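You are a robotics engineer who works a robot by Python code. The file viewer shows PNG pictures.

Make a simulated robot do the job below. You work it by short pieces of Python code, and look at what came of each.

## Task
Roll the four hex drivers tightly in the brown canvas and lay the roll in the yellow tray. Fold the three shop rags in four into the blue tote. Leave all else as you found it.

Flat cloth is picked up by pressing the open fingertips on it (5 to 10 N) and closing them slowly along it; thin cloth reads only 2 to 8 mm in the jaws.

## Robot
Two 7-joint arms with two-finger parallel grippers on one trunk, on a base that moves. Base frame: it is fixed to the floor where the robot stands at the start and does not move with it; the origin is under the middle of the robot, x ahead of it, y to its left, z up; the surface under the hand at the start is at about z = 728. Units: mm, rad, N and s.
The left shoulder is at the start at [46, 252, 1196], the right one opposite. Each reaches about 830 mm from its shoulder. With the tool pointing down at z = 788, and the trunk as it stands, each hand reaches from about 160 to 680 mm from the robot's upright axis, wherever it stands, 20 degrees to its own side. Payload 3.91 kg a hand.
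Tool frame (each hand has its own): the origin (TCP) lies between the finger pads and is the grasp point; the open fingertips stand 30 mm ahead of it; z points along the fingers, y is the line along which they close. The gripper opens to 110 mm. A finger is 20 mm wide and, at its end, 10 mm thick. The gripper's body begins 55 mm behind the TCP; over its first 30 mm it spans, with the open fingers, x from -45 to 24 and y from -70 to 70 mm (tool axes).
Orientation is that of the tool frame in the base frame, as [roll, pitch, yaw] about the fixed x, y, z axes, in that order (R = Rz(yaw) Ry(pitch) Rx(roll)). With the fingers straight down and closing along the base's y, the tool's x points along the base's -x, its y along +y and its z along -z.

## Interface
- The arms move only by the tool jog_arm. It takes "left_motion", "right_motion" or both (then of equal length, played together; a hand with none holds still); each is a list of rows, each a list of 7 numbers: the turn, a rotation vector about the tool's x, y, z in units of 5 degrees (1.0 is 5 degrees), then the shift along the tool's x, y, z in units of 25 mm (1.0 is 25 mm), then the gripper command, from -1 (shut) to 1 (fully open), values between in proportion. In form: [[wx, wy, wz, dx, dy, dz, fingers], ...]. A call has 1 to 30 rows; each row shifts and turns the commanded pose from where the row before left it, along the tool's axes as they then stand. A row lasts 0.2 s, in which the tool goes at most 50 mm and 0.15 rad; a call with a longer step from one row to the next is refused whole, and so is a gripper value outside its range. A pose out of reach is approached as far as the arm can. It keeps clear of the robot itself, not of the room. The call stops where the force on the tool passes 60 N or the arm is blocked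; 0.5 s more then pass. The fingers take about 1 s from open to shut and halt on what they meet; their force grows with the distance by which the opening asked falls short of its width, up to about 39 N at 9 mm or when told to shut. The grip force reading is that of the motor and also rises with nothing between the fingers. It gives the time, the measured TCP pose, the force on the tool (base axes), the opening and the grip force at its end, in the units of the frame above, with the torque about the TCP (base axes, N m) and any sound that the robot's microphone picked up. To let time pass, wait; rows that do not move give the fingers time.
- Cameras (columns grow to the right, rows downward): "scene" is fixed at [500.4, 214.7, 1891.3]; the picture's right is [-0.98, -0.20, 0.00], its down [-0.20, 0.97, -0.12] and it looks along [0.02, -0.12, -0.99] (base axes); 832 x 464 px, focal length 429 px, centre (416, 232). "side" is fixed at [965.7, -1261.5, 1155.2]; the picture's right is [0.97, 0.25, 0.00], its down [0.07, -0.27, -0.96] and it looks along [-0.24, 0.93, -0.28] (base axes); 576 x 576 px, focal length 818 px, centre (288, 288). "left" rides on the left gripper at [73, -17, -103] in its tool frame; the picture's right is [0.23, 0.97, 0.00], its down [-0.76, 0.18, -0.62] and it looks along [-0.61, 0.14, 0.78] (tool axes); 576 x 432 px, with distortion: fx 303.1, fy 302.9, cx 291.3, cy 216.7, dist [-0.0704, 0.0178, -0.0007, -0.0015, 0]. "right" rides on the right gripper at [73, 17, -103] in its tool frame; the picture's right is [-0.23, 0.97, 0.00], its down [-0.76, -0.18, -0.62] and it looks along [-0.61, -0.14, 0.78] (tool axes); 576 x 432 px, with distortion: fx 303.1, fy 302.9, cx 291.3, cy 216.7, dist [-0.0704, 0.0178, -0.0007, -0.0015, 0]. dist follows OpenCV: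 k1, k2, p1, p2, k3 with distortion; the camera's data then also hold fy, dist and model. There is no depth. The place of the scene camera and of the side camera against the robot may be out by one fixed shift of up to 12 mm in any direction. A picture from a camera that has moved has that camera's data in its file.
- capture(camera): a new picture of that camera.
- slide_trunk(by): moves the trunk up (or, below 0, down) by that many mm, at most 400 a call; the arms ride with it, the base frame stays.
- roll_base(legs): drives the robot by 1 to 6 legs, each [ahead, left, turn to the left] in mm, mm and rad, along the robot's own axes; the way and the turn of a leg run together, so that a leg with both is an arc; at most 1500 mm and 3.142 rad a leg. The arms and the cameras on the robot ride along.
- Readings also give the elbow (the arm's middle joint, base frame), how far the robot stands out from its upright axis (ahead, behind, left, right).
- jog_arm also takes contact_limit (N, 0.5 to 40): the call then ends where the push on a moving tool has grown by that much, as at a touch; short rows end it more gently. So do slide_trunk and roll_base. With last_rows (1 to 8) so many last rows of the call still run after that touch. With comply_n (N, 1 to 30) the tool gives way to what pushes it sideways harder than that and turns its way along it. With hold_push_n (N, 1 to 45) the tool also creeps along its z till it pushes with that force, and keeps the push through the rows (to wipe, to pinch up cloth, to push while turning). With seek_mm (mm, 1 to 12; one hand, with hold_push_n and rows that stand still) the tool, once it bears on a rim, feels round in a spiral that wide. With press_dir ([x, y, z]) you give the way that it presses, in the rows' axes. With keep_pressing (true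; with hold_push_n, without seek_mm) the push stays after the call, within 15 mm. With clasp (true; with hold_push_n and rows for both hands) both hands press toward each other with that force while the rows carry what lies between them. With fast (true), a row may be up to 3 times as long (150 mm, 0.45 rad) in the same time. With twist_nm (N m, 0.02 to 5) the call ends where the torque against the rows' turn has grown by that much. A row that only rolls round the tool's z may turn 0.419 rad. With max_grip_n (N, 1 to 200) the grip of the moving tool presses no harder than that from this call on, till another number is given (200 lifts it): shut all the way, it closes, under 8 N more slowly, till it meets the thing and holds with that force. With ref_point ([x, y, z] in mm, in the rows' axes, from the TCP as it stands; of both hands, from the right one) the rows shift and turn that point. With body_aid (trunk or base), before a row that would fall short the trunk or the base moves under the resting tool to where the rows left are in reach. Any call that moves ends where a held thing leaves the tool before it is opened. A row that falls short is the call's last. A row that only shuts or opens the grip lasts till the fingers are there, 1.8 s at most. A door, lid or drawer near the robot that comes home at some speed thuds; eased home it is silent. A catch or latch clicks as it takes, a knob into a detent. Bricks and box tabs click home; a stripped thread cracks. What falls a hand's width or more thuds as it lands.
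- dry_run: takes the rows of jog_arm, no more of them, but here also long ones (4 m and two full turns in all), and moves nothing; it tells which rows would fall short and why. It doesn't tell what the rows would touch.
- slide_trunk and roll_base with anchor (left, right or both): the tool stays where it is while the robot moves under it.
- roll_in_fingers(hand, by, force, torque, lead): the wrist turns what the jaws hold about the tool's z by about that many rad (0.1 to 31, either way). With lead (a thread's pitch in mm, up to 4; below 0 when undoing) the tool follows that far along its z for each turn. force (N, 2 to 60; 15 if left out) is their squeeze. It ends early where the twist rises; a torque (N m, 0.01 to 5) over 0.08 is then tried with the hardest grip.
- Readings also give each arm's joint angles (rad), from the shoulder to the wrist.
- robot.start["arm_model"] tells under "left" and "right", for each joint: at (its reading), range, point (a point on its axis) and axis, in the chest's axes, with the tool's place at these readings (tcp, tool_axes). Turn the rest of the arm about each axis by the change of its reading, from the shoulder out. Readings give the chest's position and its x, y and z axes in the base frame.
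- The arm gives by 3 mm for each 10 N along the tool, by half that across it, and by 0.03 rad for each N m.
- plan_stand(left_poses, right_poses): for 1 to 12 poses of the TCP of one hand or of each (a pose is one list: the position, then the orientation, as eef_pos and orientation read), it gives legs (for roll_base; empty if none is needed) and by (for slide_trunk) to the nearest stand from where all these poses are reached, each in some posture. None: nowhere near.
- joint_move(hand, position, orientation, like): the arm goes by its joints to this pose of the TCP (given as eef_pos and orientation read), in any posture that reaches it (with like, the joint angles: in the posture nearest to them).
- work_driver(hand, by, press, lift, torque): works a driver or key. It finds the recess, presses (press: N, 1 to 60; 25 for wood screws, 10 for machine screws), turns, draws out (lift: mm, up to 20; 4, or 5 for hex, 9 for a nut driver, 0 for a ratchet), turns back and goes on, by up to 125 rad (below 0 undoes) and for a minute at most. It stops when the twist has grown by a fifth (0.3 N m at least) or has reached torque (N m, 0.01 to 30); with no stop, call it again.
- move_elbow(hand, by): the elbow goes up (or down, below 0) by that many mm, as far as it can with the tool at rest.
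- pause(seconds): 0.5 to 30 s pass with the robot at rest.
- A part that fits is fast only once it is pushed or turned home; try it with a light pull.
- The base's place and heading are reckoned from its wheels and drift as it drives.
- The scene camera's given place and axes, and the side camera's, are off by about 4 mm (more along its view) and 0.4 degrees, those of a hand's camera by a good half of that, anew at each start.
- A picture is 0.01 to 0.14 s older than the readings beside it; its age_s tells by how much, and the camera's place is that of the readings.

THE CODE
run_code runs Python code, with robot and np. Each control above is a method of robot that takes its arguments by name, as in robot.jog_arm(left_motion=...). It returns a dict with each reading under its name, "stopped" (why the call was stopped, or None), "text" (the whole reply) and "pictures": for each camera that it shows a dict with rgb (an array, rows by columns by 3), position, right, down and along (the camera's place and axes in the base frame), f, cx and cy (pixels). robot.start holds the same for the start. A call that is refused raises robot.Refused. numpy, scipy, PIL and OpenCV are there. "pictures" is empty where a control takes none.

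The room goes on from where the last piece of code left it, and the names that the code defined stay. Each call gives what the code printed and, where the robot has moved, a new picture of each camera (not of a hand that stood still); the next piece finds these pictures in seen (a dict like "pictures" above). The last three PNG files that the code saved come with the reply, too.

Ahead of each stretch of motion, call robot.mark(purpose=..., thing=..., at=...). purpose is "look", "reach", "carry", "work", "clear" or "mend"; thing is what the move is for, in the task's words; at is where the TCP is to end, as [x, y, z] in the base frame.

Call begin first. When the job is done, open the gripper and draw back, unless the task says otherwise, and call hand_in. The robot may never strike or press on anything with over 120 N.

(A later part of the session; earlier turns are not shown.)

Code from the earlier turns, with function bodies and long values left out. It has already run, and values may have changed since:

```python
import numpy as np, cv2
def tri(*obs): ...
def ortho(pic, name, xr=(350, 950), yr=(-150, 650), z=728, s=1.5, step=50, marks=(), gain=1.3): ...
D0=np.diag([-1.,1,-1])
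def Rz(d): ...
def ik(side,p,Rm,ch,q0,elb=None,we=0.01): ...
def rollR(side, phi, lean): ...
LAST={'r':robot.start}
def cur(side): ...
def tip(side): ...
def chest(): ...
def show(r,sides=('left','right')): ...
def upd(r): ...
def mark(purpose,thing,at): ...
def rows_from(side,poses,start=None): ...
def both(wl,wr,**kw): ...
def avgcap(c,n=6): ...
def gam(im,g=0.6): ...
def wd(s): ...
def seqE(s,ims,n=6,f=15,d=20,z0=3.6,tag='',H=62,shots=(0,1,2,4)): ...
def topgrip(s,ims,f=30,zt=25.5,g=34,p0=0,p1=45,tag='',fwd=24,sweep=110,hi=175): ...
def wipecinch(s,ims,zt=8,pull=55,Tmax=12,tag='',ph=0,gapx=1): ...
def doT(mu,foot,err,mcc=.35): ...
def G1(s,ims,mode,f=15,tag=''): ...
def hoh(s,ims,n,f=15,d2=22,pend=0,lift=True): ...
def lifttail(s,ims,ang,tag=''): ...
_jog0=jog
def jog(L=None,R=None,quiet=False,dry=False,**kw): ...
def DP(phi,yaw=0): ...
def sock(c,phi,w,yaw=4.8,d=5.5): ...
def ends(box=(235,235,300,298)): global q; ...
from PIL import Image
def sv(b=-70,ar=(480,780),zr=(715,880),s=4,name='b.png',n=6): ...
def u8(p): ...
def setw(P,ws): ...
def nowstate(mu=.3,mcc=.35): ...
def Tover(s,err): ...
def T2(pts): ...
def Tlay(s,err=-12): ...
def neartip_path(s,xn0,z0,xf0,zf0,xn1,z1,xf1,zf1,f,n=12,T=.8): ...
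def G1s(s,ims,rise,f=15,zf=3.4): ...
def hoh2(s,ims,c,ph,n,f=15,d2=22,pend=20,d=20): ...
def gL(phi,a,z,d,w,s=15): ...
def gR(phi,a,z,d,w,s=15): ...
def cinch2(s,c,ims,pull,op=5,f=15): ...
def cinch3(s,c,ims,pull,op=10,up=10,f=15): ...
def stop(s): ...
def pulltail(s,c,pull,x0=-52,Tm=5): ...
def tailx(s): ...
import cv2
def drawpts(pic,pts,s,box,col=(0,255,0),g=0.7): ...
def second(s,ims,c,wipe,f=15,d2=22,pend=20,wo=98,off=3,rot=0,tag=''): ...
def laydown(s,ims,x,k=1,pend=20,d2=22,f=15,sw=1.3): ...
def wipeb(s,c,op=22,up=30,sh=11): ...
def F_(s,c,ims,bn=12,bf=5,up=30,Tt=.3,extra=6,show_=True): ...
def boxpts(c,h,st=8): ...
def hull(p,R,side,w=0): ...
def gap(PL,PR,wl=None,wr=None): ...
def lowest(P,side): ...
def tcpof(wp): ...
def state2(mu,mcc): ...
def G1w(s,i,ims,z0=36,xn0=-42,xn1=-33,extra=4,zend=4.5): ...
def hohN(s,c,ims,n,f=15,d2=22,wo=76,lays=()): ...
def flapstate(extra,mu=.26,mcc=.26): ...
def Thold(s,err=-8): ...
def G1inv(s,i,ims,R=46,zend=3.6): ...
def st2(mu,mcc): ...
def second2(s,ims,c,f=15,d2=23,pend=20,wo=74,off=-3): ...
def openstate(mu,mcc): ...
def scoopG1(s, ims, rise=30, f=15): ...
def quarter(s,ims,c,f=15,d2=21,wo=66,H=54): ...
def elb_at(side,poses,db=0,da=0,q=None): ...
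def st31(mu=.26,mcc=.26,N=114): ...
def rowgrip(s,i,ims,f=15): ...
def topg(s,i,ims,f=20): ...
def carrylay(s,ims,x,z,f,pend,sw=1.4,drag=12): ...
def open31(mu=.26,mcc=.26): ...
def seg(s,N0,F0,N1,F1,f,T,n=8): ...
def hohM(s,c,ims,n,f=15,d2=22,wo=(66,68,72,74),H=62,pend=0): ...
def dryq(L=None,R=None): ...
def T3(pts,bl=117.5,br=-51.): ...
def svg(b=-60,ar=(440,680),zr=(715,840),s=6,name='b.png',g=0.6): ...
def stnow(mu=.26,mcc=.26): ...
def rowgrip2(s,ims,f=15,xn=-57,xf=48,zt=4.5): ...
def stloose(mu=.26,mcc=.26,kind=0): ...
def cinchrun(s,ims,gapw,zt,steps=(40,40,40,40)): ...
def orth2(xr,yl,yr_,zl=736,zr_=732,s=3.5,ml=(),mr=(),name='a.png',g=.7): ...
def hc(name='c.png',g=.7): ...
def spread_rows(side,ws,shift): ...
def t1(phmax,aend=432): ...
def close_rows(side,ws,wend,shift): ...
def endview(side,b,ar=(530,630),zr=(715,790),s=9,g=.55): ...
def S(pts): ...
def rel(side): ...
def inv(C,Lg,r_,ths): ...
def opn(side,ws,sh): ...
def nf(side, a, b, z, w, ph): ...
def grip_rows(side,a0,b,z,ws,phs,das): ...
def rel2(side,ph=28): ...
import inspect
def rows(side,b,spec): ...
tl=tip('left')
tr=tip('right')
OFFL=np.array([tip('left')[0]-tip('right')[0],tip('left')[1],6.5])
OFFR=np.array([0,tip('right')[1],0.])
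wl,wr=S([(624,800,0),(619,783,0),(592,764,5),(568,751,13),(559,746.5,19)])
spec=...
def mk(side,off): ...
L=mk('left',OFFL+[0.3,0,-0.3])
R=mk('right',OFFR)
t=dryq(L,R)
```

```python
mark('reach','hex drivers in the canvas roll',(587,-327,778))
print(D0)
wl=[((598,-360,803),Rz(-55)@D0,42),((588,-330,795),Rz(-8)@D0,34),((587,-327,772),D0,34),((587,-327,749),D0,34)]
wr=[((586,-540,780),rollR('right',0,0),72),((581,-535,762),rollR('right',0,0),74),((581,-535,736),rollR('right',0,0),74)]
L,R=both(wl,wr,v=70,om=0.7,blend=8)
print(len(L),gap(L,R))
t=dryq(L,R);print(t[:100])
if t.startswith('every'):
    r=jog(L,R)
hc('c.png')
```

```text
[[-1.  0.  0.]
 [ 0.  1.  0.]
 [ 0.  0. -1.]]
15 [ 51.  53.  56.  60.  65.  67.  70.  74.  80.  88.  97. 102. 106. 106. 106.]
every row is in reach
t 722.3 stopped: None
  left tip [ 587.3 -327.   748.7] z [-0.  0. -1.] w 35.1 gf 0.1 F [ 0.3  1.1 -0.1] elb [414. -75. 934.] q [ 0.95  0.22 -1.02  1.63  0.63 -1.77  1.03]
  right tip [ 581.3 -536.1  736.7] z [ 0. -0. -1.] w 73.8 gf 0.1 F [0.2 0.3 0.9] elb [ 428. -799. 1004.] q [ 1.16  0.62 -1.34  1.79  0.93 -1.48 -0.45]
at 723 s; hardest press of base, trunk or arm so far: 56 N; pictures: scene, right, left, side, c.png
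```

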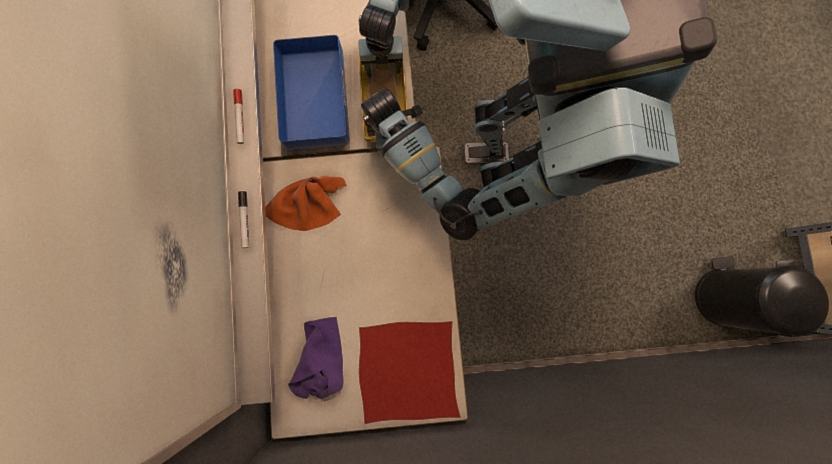

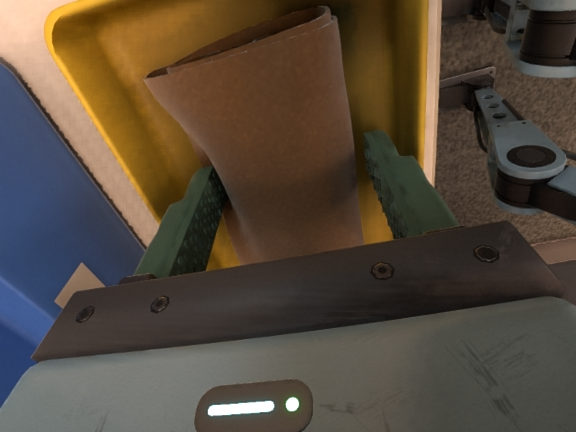

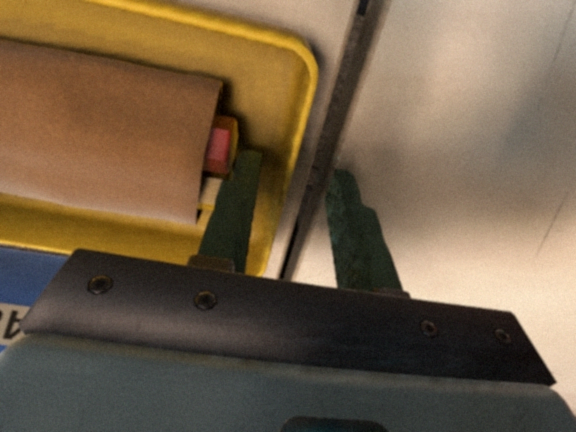

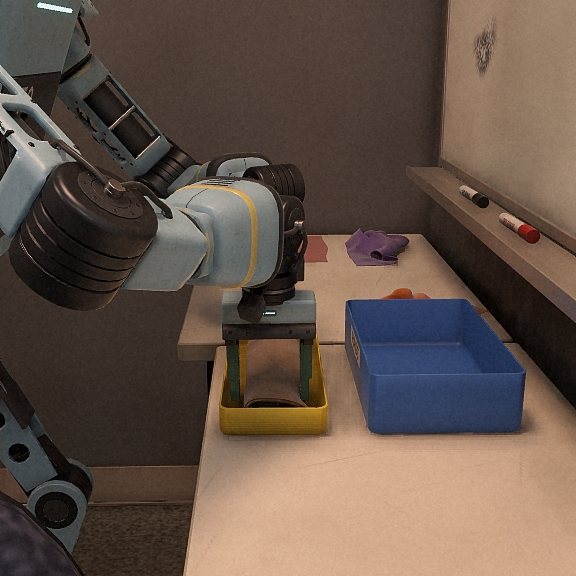

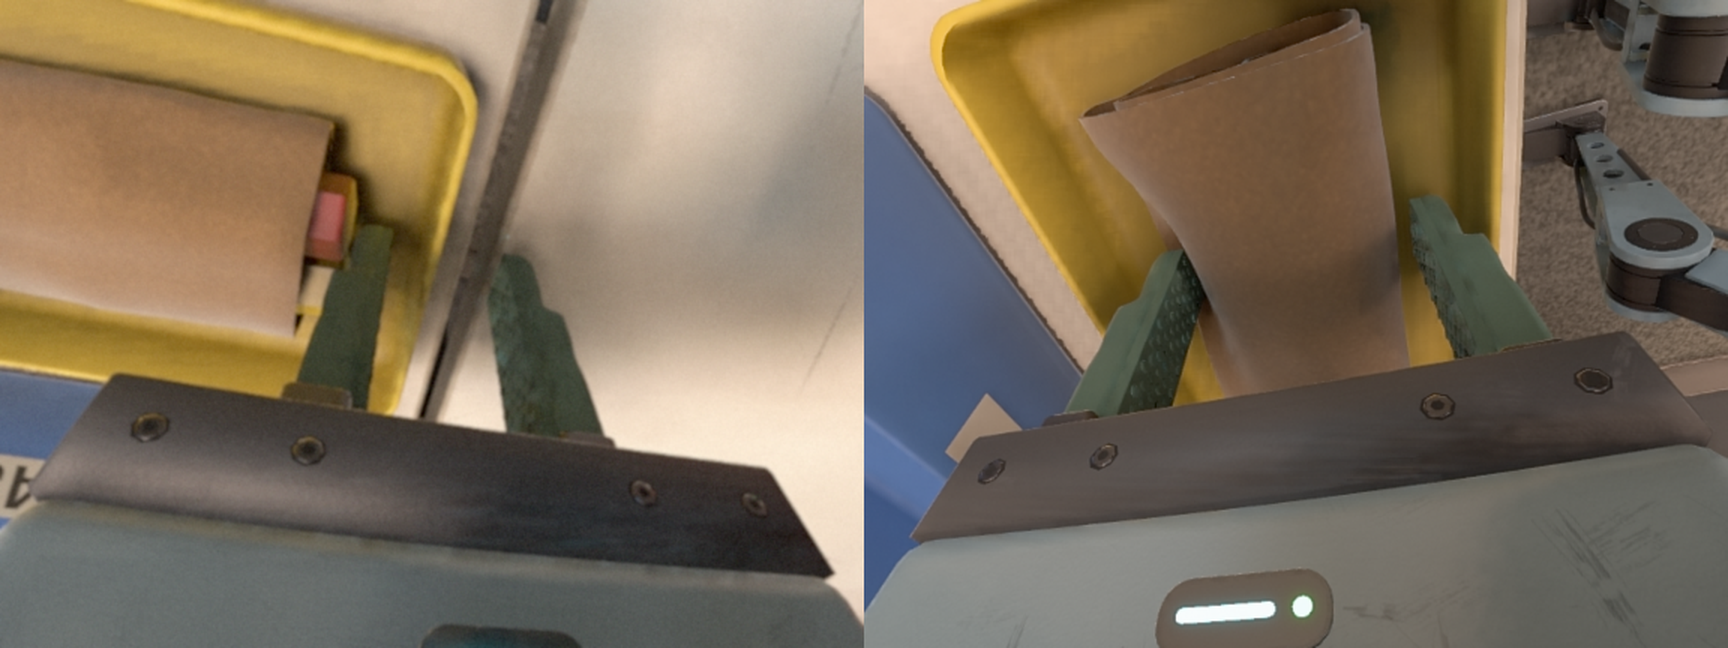

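```python
mark('work','hex drivers in the canvas roll',(587,-343,778))
tl=tip('left');tr=tip('right')
L=rows_=[(np.array([587.3,b,748.7+30]),D0,34) for b in (-327.5,-329,-331.5,-334,-336.5,-339,-341,-343,-343.5)]
R=[(np.array([tr[0],tr[1],z+30]),rollR('right',0,0),74) for z in (735,733.5,733,733,733,733,733,733,733)]
t=dryq(L,R);print(t[:100])
if t.startswith('every'):
    r=jog(L,R,contact_limit=9)
hc('c.png')
```

```text
every row is in reach
t 725.3 stopped: None
  left tip [ 587.4 -343.1  748.7] z [ 0.  0. -1.] w 34.8 gf 0.1 F [ 0.7  1.7 -0.1] elb [417. -88. 934.] q [ 0.96  0.19 -1.03  1.61  0.61 -1.77  1.04]
  right tip [ 581.3 -535.9  732.8] z [ 0. -0. -1.] w 73.8 gf 0.2 F [0.6 0.  1.2] elb [ 427. -799. 1002.] q [ 1.16  0.62 -1.34  1.78  0.92 -1.47 -0.45]
at 725 s; hardest press of base, trunk or arm so far: 56 N; pictures: scene, right, left, side, c.png
```

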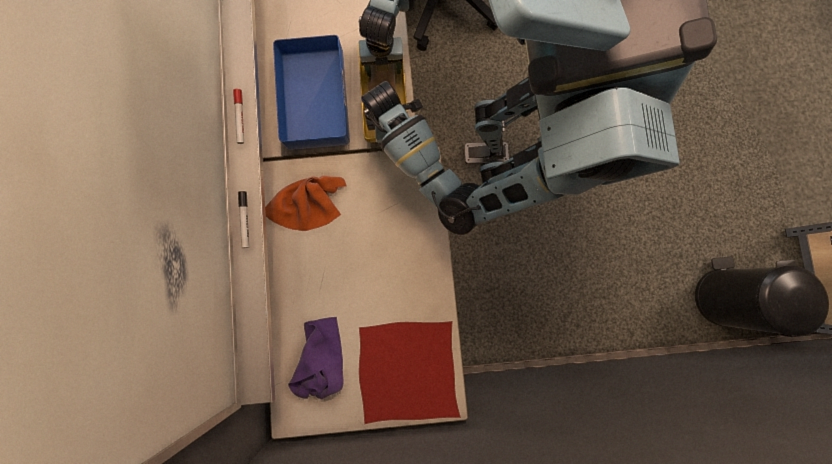

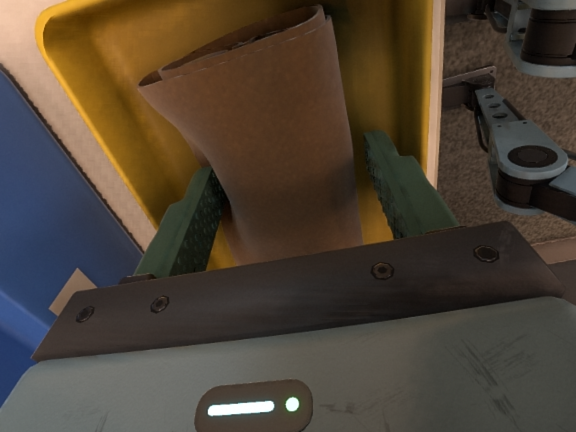

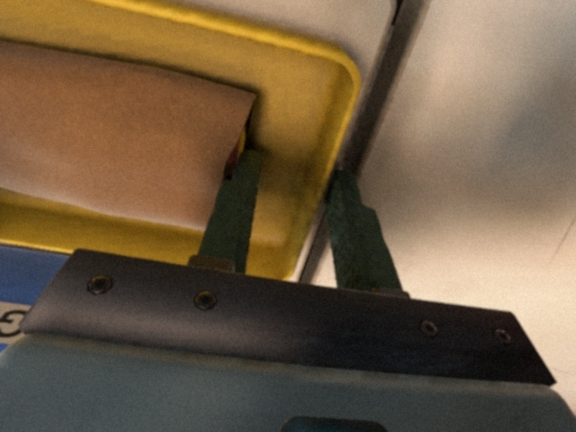

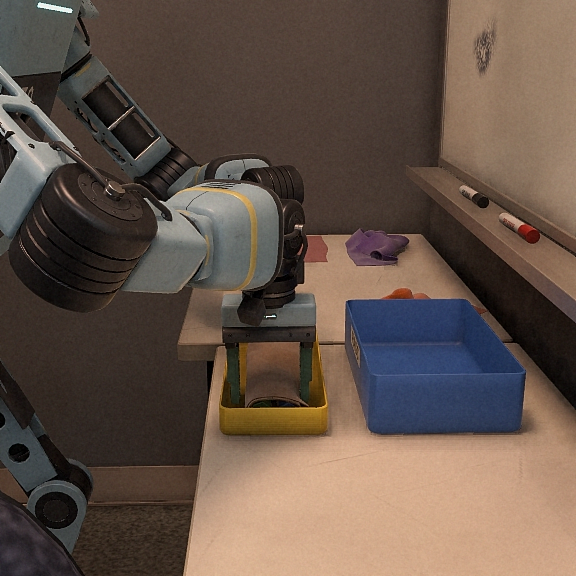

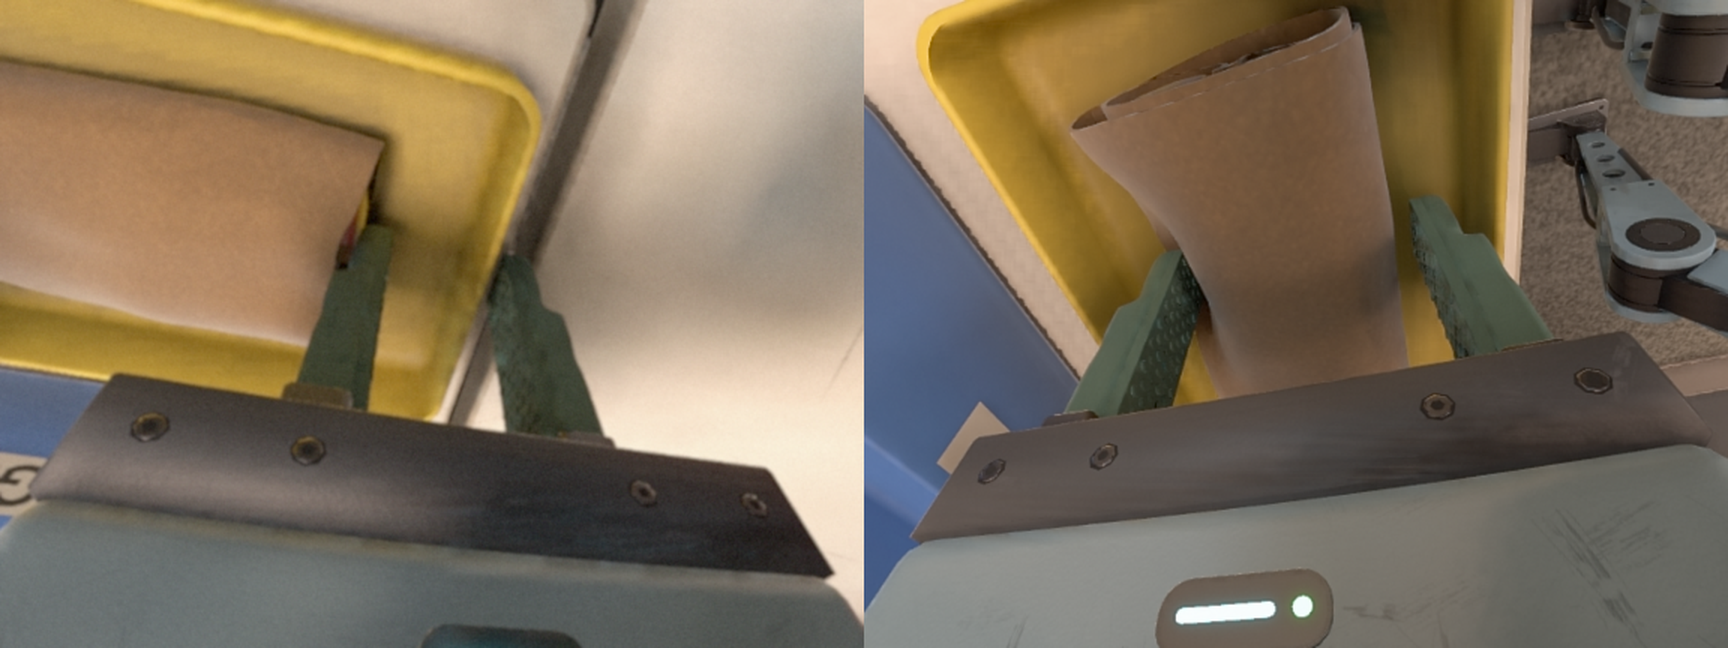

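```python
sc=avgcap('scene',16);sc['rgb']=gam(sc['rgb'],.75)
ortho(sc,'a.png',xr=(690,950),yr=(-280,-70),z=738,s=4.5,step=20,gain=1.1)
ortho(sc,'b.png',xr=(730,920),yr=(110,370),z=738,s=4.5,step=20,gain=1.3)
print(LAST['r']['text'])
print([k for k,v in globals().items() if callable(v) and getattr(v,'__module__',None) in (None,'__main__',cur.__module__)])
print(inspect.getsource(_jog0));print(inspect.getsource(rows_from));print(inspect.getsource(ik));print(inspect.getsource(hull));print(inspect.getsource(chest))
```

```text
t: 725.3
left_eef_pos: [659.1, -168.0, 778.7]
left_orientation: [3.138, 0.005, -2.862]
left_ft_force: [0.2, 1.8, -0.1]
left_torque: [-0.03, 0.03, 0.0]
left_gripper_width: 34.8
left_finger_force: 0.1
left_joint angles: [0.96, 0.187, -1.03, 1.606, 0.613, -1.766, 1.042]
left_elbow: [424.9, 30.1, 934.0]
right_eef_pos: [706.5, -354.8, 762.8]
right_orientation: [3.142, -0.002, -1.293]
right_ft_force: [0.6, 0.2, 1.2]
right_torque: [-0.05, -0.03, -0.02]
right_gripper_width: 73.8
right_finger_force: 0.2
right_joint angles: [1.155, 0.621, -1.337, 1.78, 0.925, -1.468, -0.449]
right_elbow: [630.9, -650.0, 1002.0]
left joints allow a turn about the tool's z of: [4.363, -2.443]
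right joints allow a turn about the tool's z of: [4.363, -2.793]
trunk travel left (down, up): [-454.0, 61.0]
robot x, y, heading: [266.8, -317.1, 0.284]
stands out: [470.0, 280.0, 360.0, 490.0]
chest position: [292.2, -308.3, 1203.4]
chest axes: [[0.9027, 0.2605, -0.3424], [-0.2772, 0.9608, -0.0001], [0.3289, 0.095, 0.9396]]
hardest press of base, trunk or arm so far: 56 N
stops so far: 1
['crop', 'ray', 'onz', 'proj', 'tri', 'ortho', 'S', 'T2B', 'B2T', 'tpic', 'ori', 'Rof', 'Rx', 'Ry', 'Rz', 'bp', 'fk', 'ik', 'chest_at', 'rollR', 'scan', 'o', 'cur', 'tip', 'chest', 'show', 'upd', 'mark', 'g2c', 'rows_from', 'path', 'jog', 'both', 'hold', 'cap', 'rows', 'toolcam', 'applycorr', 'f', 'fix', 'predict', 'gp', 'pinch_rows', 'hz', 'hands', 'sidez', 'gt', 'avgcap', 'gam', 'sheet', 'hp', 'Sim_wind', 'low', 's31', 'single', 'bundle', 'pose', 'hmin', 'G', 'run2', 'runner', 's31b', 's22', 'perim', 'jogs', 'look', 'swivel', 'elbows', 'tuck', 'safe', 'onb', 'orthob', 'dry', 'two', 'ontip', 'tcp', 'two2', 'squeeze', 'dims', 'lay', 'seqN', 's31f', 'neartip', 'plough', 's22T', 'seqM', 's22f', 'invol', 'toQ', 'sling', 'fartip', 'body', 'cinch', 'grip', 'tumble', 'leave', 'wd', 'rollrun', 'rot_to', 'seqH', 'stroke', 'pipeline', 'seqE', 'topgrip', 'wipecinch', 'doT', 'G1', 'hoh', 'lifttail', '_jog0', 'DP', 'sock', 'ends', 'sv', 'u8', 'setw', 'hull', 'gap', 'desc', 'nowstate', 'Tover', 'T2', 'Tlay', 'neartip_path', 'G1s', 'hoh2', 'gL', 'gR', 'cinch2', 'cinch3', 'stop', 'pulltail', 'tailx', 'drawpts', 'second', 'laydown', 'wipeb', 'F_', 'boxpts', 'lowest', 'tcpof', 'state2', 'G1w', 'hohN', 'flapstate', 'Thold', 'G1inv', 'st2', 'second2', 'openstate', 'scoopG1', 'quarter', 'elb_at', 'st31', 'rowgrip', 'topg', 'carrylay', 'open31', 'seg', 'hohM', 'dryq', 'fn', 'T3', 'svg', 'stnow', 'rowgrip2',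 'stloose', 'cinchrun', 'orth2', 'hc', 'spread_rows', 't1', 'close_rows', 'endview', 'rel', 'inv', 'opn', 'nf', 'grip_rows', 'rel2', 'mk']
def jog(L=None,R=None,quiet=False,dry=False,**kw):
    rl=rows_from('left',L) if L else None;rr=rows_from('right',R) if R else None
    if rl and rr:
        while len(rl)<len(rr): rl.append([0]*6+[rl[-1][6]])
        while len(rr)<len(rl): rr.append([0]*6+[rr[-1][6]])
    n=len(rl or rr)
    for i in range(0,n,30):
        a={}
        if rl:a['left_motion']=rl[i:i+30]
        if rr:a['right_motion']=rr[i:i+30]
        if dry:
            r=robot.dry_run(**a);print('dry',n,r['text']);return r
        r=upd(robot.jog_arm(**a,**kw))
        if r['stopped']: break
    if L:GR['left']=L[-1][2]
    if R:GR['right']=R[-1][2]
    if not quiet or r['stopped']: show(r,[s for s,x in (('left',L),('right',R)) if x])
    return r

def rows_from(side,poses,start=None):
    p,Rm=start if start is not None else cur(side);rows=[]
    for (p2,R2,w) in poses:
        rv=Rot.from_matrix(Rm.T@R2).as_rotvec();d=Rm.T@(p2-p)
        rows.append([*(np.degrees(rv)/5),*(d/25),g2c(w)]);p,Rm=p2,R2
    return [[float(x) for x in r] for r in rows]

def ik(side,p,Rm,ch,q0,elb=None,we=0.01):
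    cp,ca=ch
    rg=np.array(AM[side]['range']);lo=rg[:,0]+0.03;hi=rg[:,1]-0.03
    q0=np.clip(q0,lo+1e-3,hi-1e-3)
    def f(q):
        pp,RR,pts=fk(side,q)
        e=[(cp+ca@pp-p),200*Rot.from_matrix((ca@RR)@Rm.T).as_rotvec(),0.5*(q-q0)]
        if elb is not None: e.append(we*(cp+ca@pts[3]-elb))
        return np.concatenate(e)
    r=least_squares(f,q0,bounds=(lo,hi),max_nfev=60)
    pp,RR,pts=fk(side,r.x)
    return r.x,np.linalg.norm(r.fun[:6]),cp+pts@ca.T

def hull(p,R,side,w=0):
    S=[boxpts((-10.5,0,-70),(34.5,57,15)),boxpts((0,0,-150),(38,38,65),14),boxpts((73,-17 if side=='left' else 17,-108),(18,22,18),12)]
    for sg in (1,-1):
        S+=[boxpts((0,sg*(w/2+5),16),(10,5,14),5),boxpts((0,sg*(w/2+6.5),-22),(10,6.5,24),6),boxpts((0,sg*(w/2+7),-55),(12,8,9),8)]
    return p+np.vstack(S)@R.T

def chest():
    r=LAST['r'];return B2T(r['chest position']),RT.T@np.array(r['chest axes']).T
at 725 s; hardest press of base, trunk or arm so far: 56 N; pictures: a.png, b.png
```

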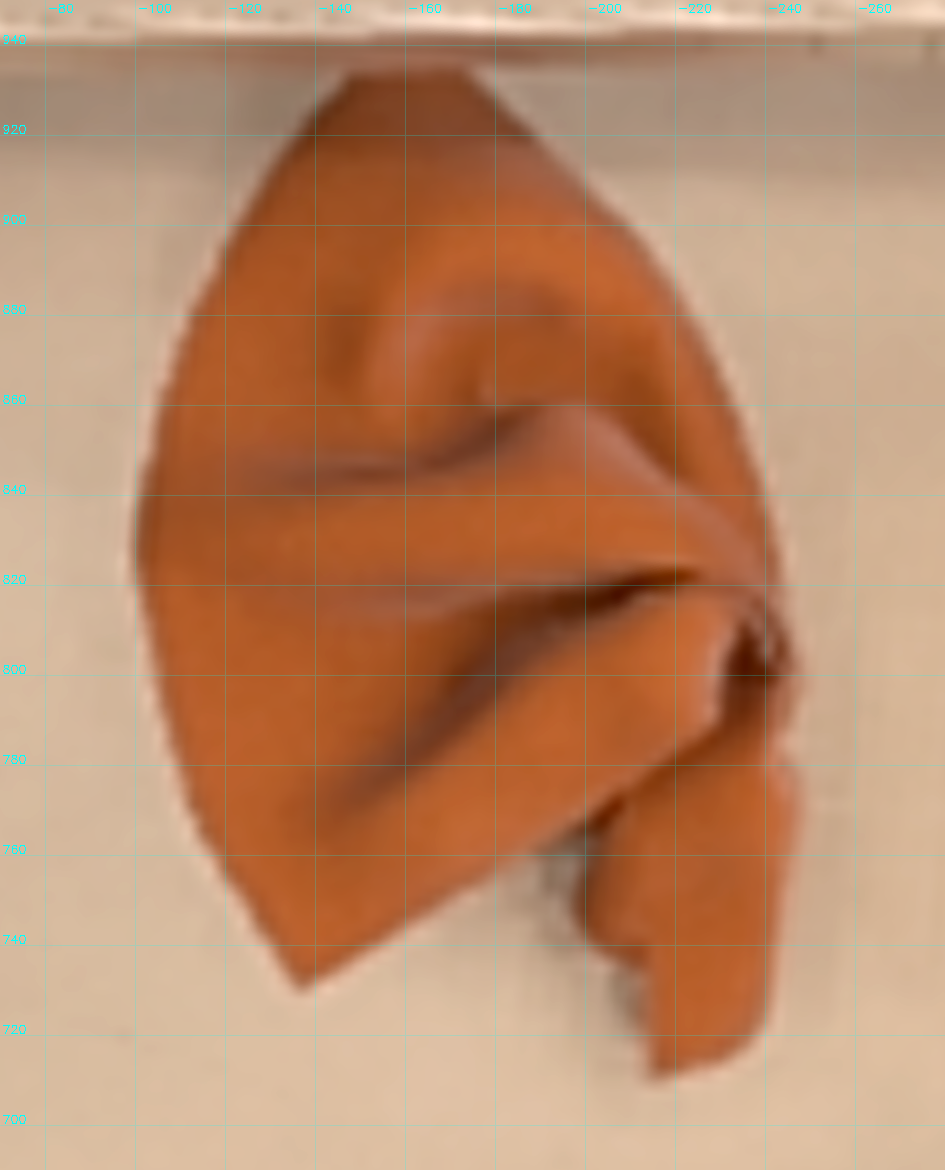

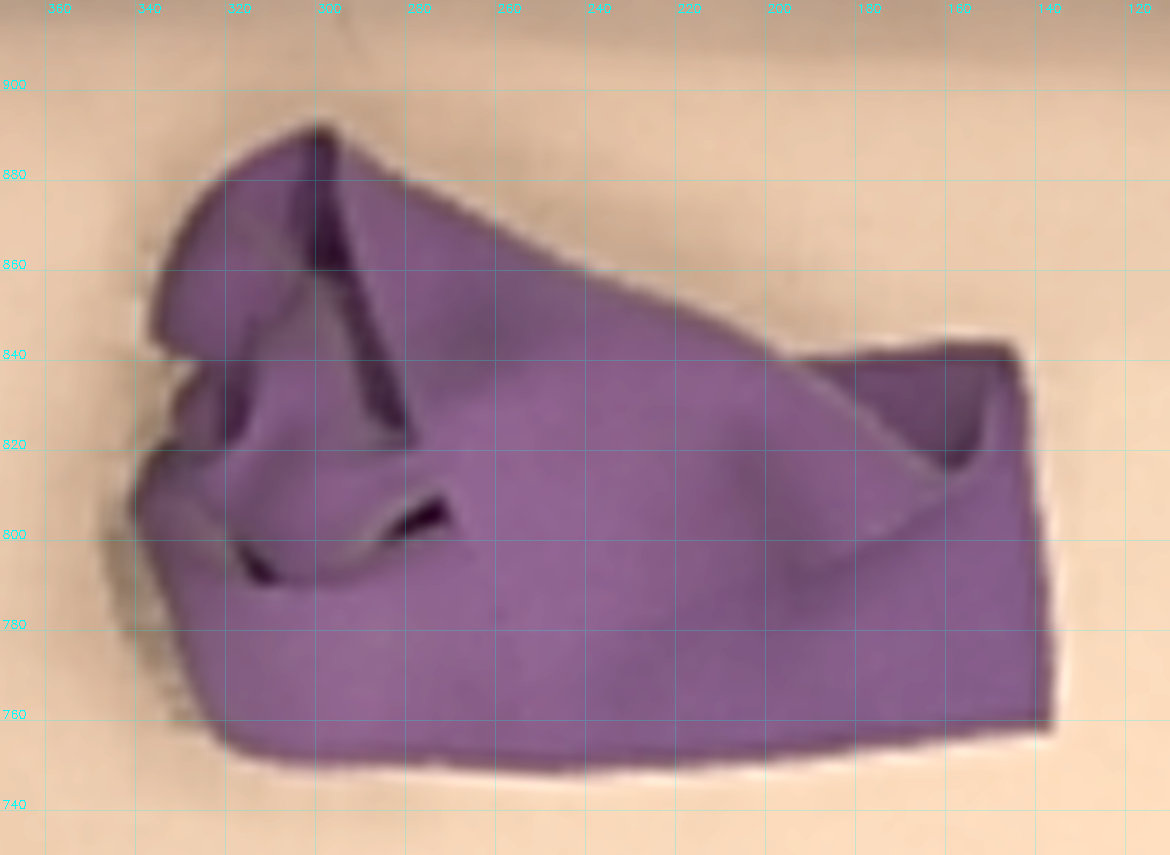

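```python
mark('clear','canvas roll',(690,-520,880))
tl=tip('left');tr=tip('right')
wl=[((587,-337,756),D0,36),((590,-336,795),Rz(-5)@D0,36),((650,-345,845),Rz(-35)@D0,30),((705,-352,850),Rz(-57)@D0,26)]
wr=[((582,-536,760),rollR('right',0,0),76),((588,-535,800),rollR('right',0,0),70),((635,-530,846),rollR('right',0,0),45),((680,-525,852),rollR('right',0,0),26)]
L,R=both(wl,wr,v=120,om=0.7,blend=10)
print(len(L),gap(L,R))
t=dryq(L,R);print(t[:100])
if t.startswith('every'):
    r=jog(L,R)
svg(-590,(500,700),(715,850),6,'b.png')
```

```text
10 [96. 95. 91. 84. 77. 71. 67. 63. 60. 59.]
every row is in reach
t 727.9 stopped: None
  left tip [ 705.5 -352.4  850.7] z [-0.   -0.01 -1.  ] w 25.2 gf 0.0 F [0.2 0.9 0.2] elb [ 507. -118. 1035.] q [ 1.37  0.1  -1.08  1.24  0.91 -1.74 -0.05]
  right tip [ 679.7 -525.2  851.8] z [-0. -0. -1.] w 25.7 gf 0.1 F [-0.2  0.1  0.4] elb [ 487. -766. 1058.] q [ 1.42  0.51 -1.22  1.58  1.14 -1.66 -0.59]
at 728 s; hardest press of base, trunk or arm so far: 56 N; pictures: scene, right, left, side, b.png
```

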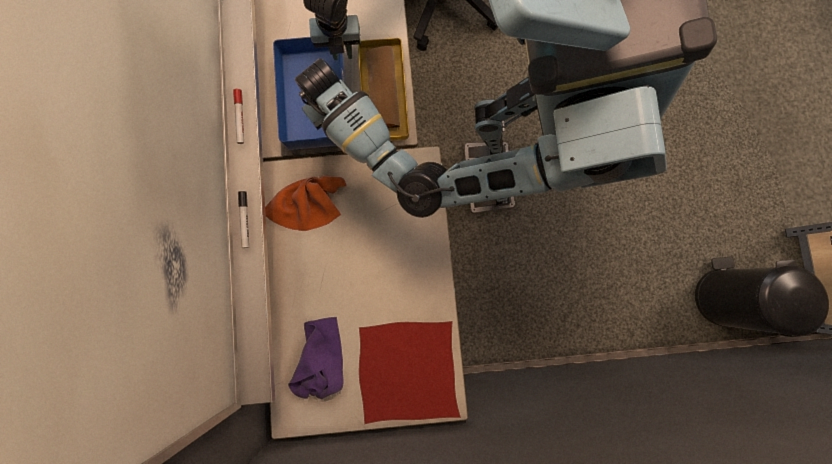

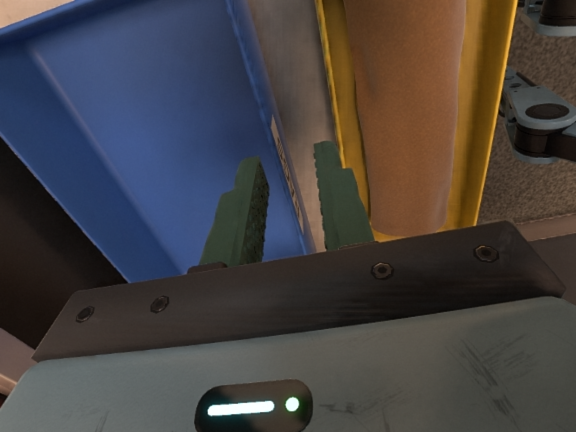

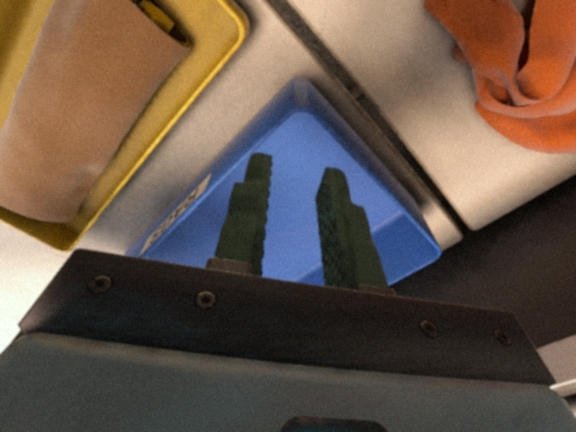

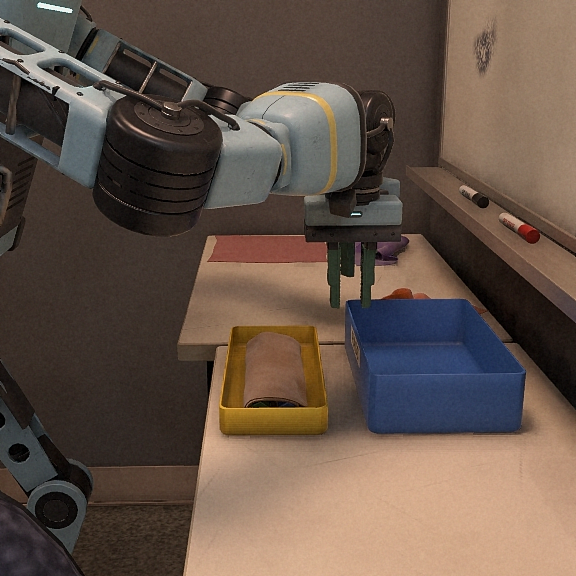

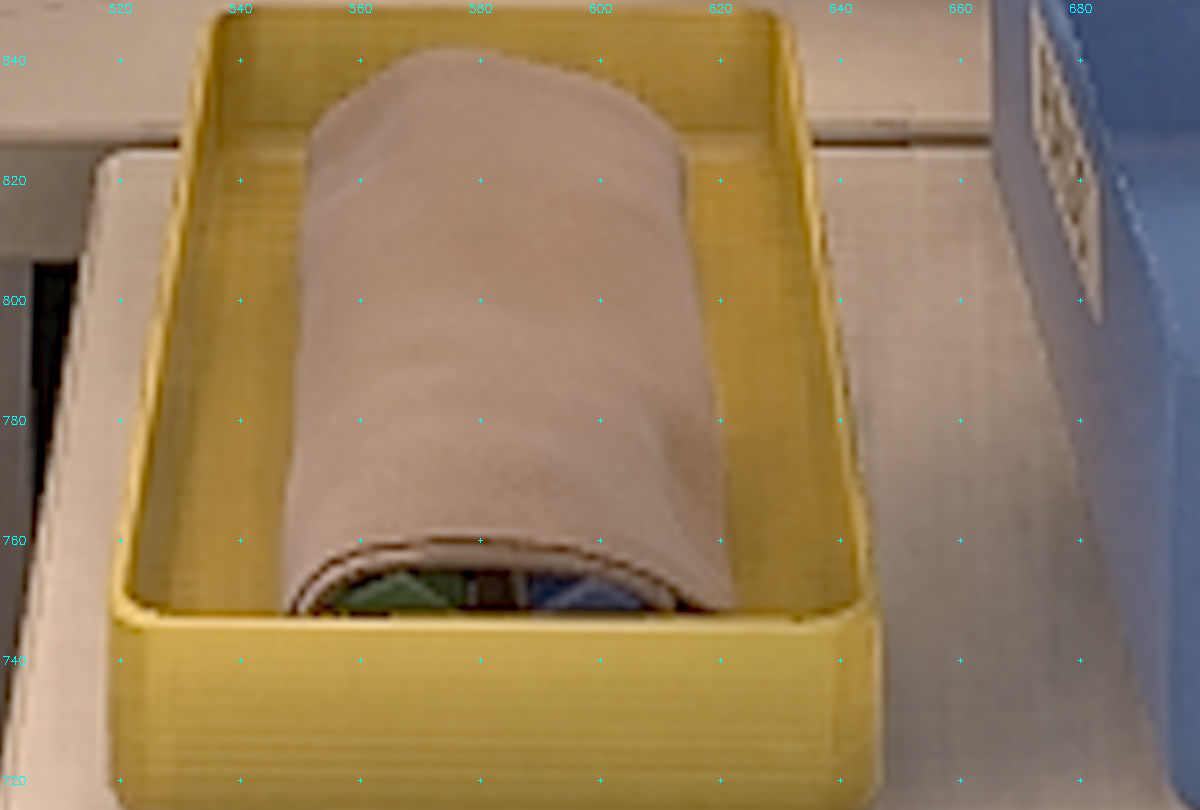

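```python
l=avgcap('left',8);PO1=l
l2=dict(l);l2['rgb']=gam(l['rgb'],.7)
Image.fromarray(l2['rgb'][0:170,400:576]).resize((1056,1020),Image.BICUBIC).save('a.png')
ortho(l2,'b.png',xr=(510,660),yr=(-630,-320),z=750,s=4,step=20,gain=1)
```

```text
at 728 s; hardest press of base, trunk or arm so far: 56 N; pictures: a.png, b.png
```

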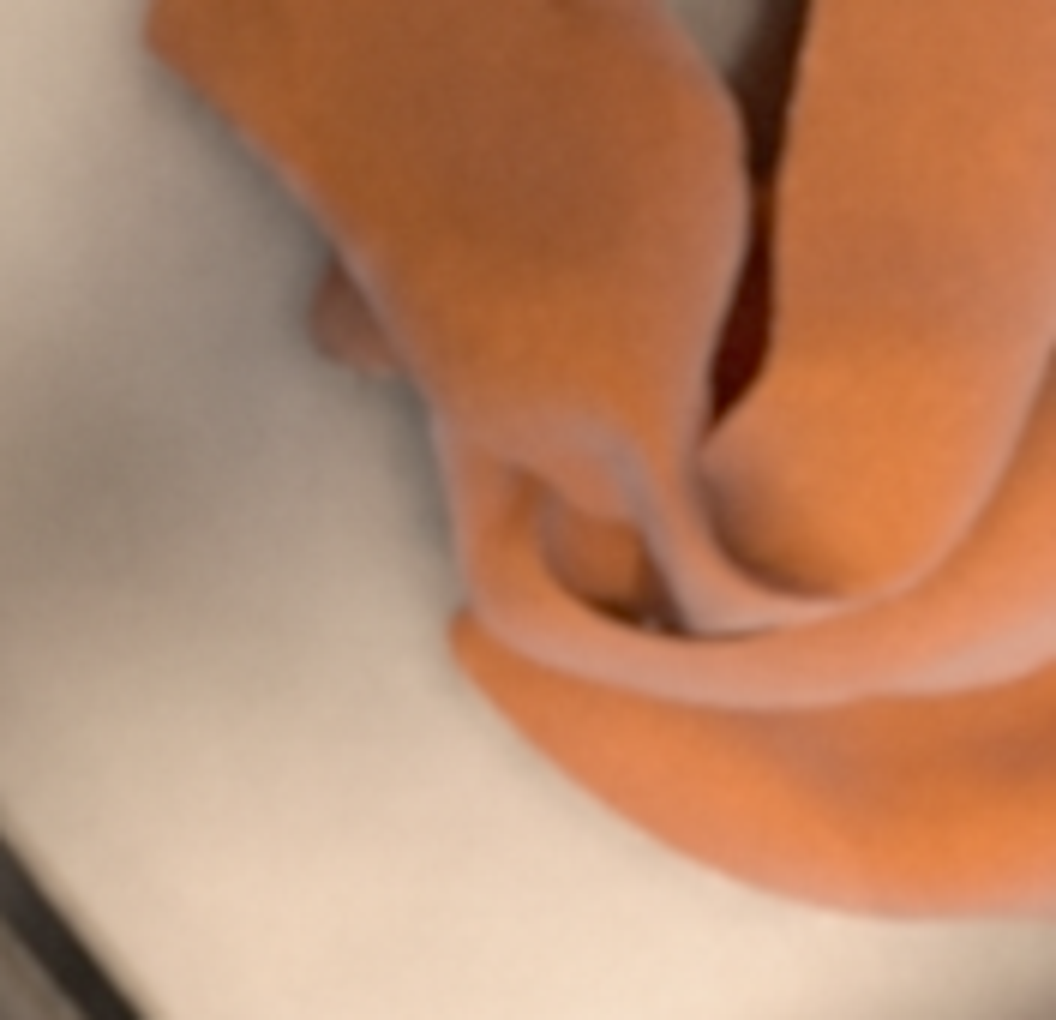

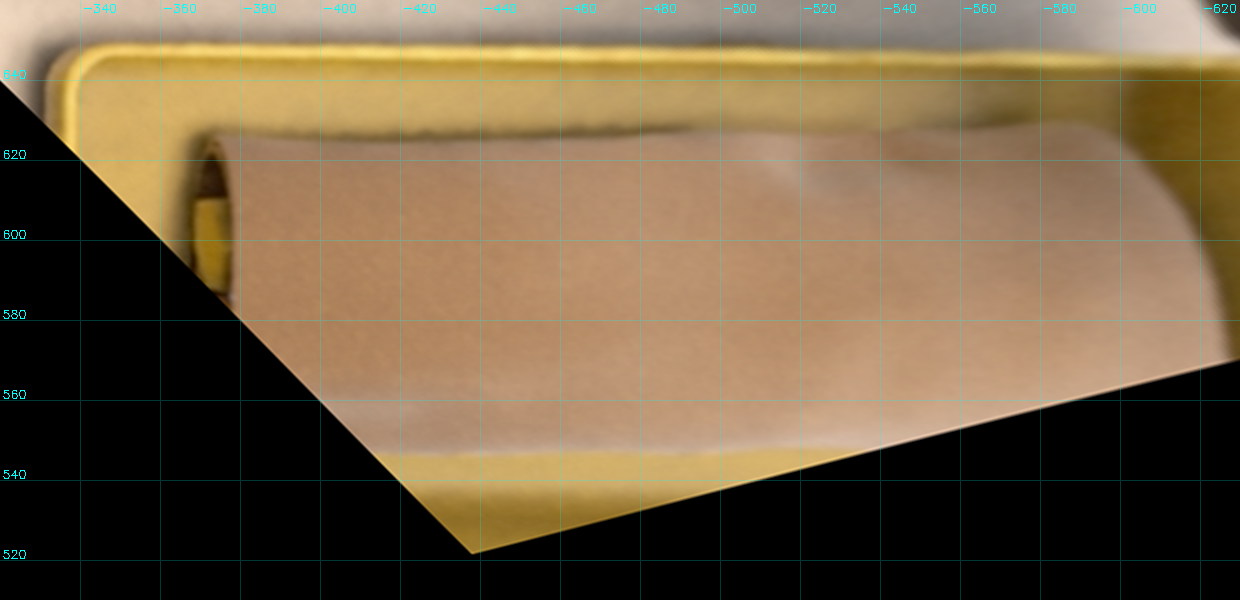

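```python
mark('reach','orange shop rag',(705,-122,880))
r=upd(robot.roll_base(legs=[[0,230,0]]));show(r)
print(r['robot x, y, heading'] if 'robot x, y, heading' in r else r['text'])
l=avgcap('left',6);rr=avgcap('right',6);PO2=l;PO3=rr
hc('c.png')
```

```text
t 730.6 stopped: None
  left tip [ 705.1 -130.   850.7] z [-0.   -0.01 -1.  ] w 25.2 gf 0.0 F [ 0.1  1.2 -0.2] elb [ 506.  105. 1035.] q [ 1.37  0.1  -1.08  1.24  0.91 -1.74 -0.05]
  right tip [ 679.2 -303.   852. ] z [-0.  0. -1.] w 25.7 gf 0.0 F [ 0.2 -0.1  0.4] elb [ 486. -542. 1058.] q [ 1.42  0.51 -1.22  1.58  1.14 -1.66 -0.59]
[207.9, -101.4, 0.284]
at 731 s; hardest press of base, trunk or arm so far: 56 N; pictures: scene, right, left, side, c.png
```

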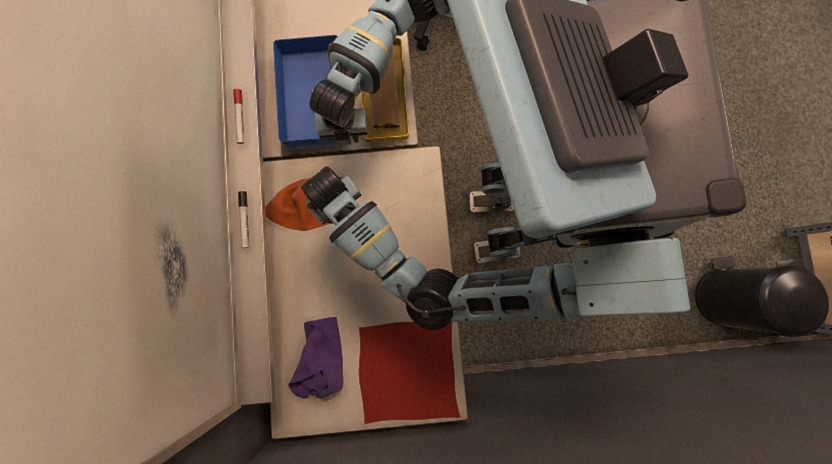

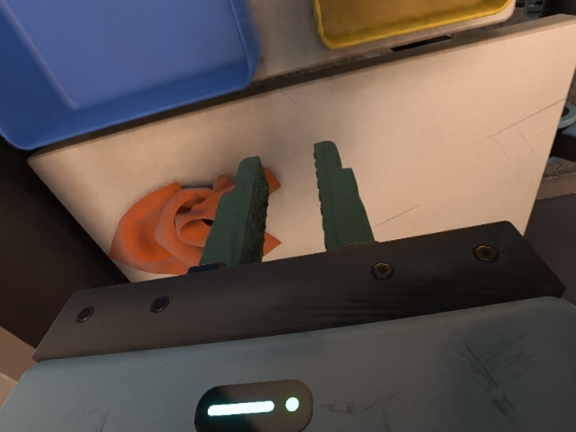

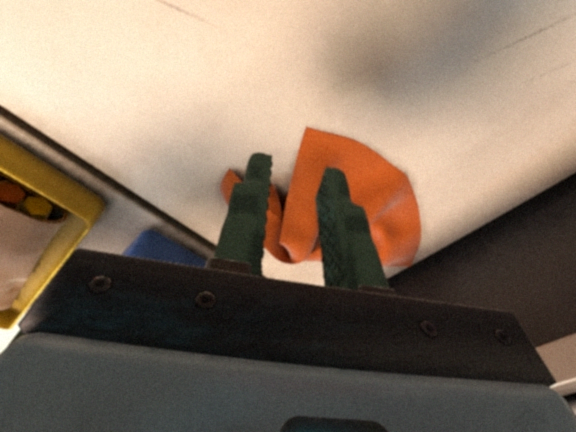

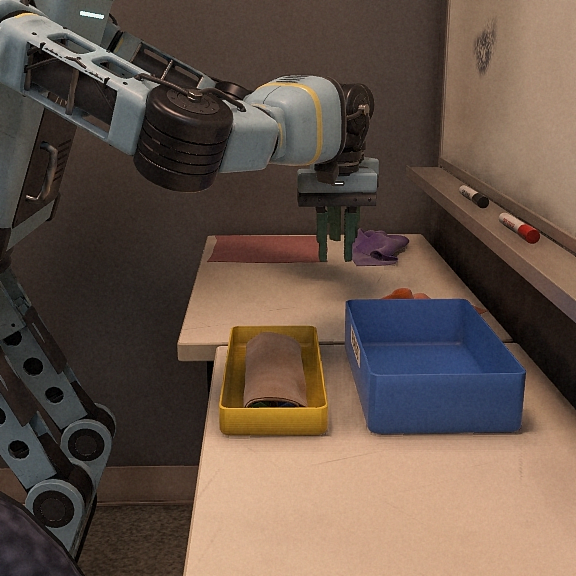

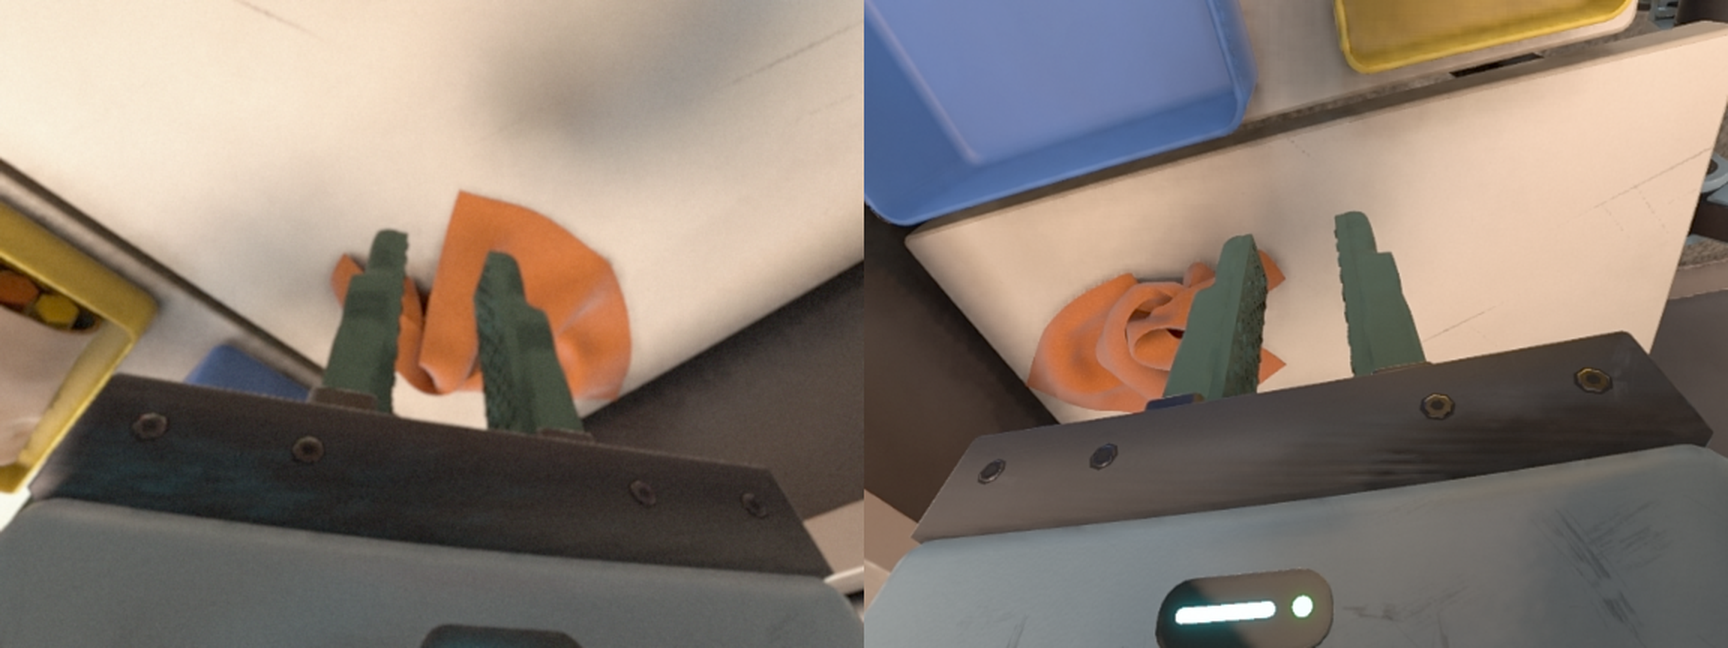

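```python
def zoom(p,box,k=6,g=.7):
    x0,y0,x1,y1=box;im=np.array(Image.fromarray(gam(p['rgb'][y0:y1,x0:x1],g)).resize(((x1-x0)*k,(y1-y0)*k),Image.BICUBIC))
    for x in range((x0//10+1)*10,x1,10):
        cv2.putText(im,str(x),(int((x-x0+.5)*k)-10,10),0,0.33,(0,255,255),1)
        for y in range((y0//10+1)*10,y1,10): cv2.drawMarker(im,(int((x-x0+.5)*k),int((y-y0+.5)*k)),(0,255,255),cv2.MARKER_CROSS,4,1)
    for y in range((y0//10+1)*10,y1,10): cv2.putText(im,str(y),(0,int((y-y0+.5)*k)+4),0,0.33,(0,255,255),1)
    return im
Image.fromarray(zoom(PO2,(210,115,430,275))).save('a.png');Image.fromarray(zoom(PO3,(100,155,300,285),7)).save('b.png')
print(tri((PO2,307,127),(PO3,281,242)),tri((PO2,232,169),(PO3,280,184)))
```

```text
(array([ 730.25637409, -138.29550035,  726.06040149]), [1.0679648160615864, 1.0679648160613848]) (array([ 711.02286811, -217.16735877,  727.60562395]), [1.2953820256249977, 1.2953820256248139])
at 731 s; hardest press of base, trunk or arm so far: 56 N; pictures: a.png, b.png
```

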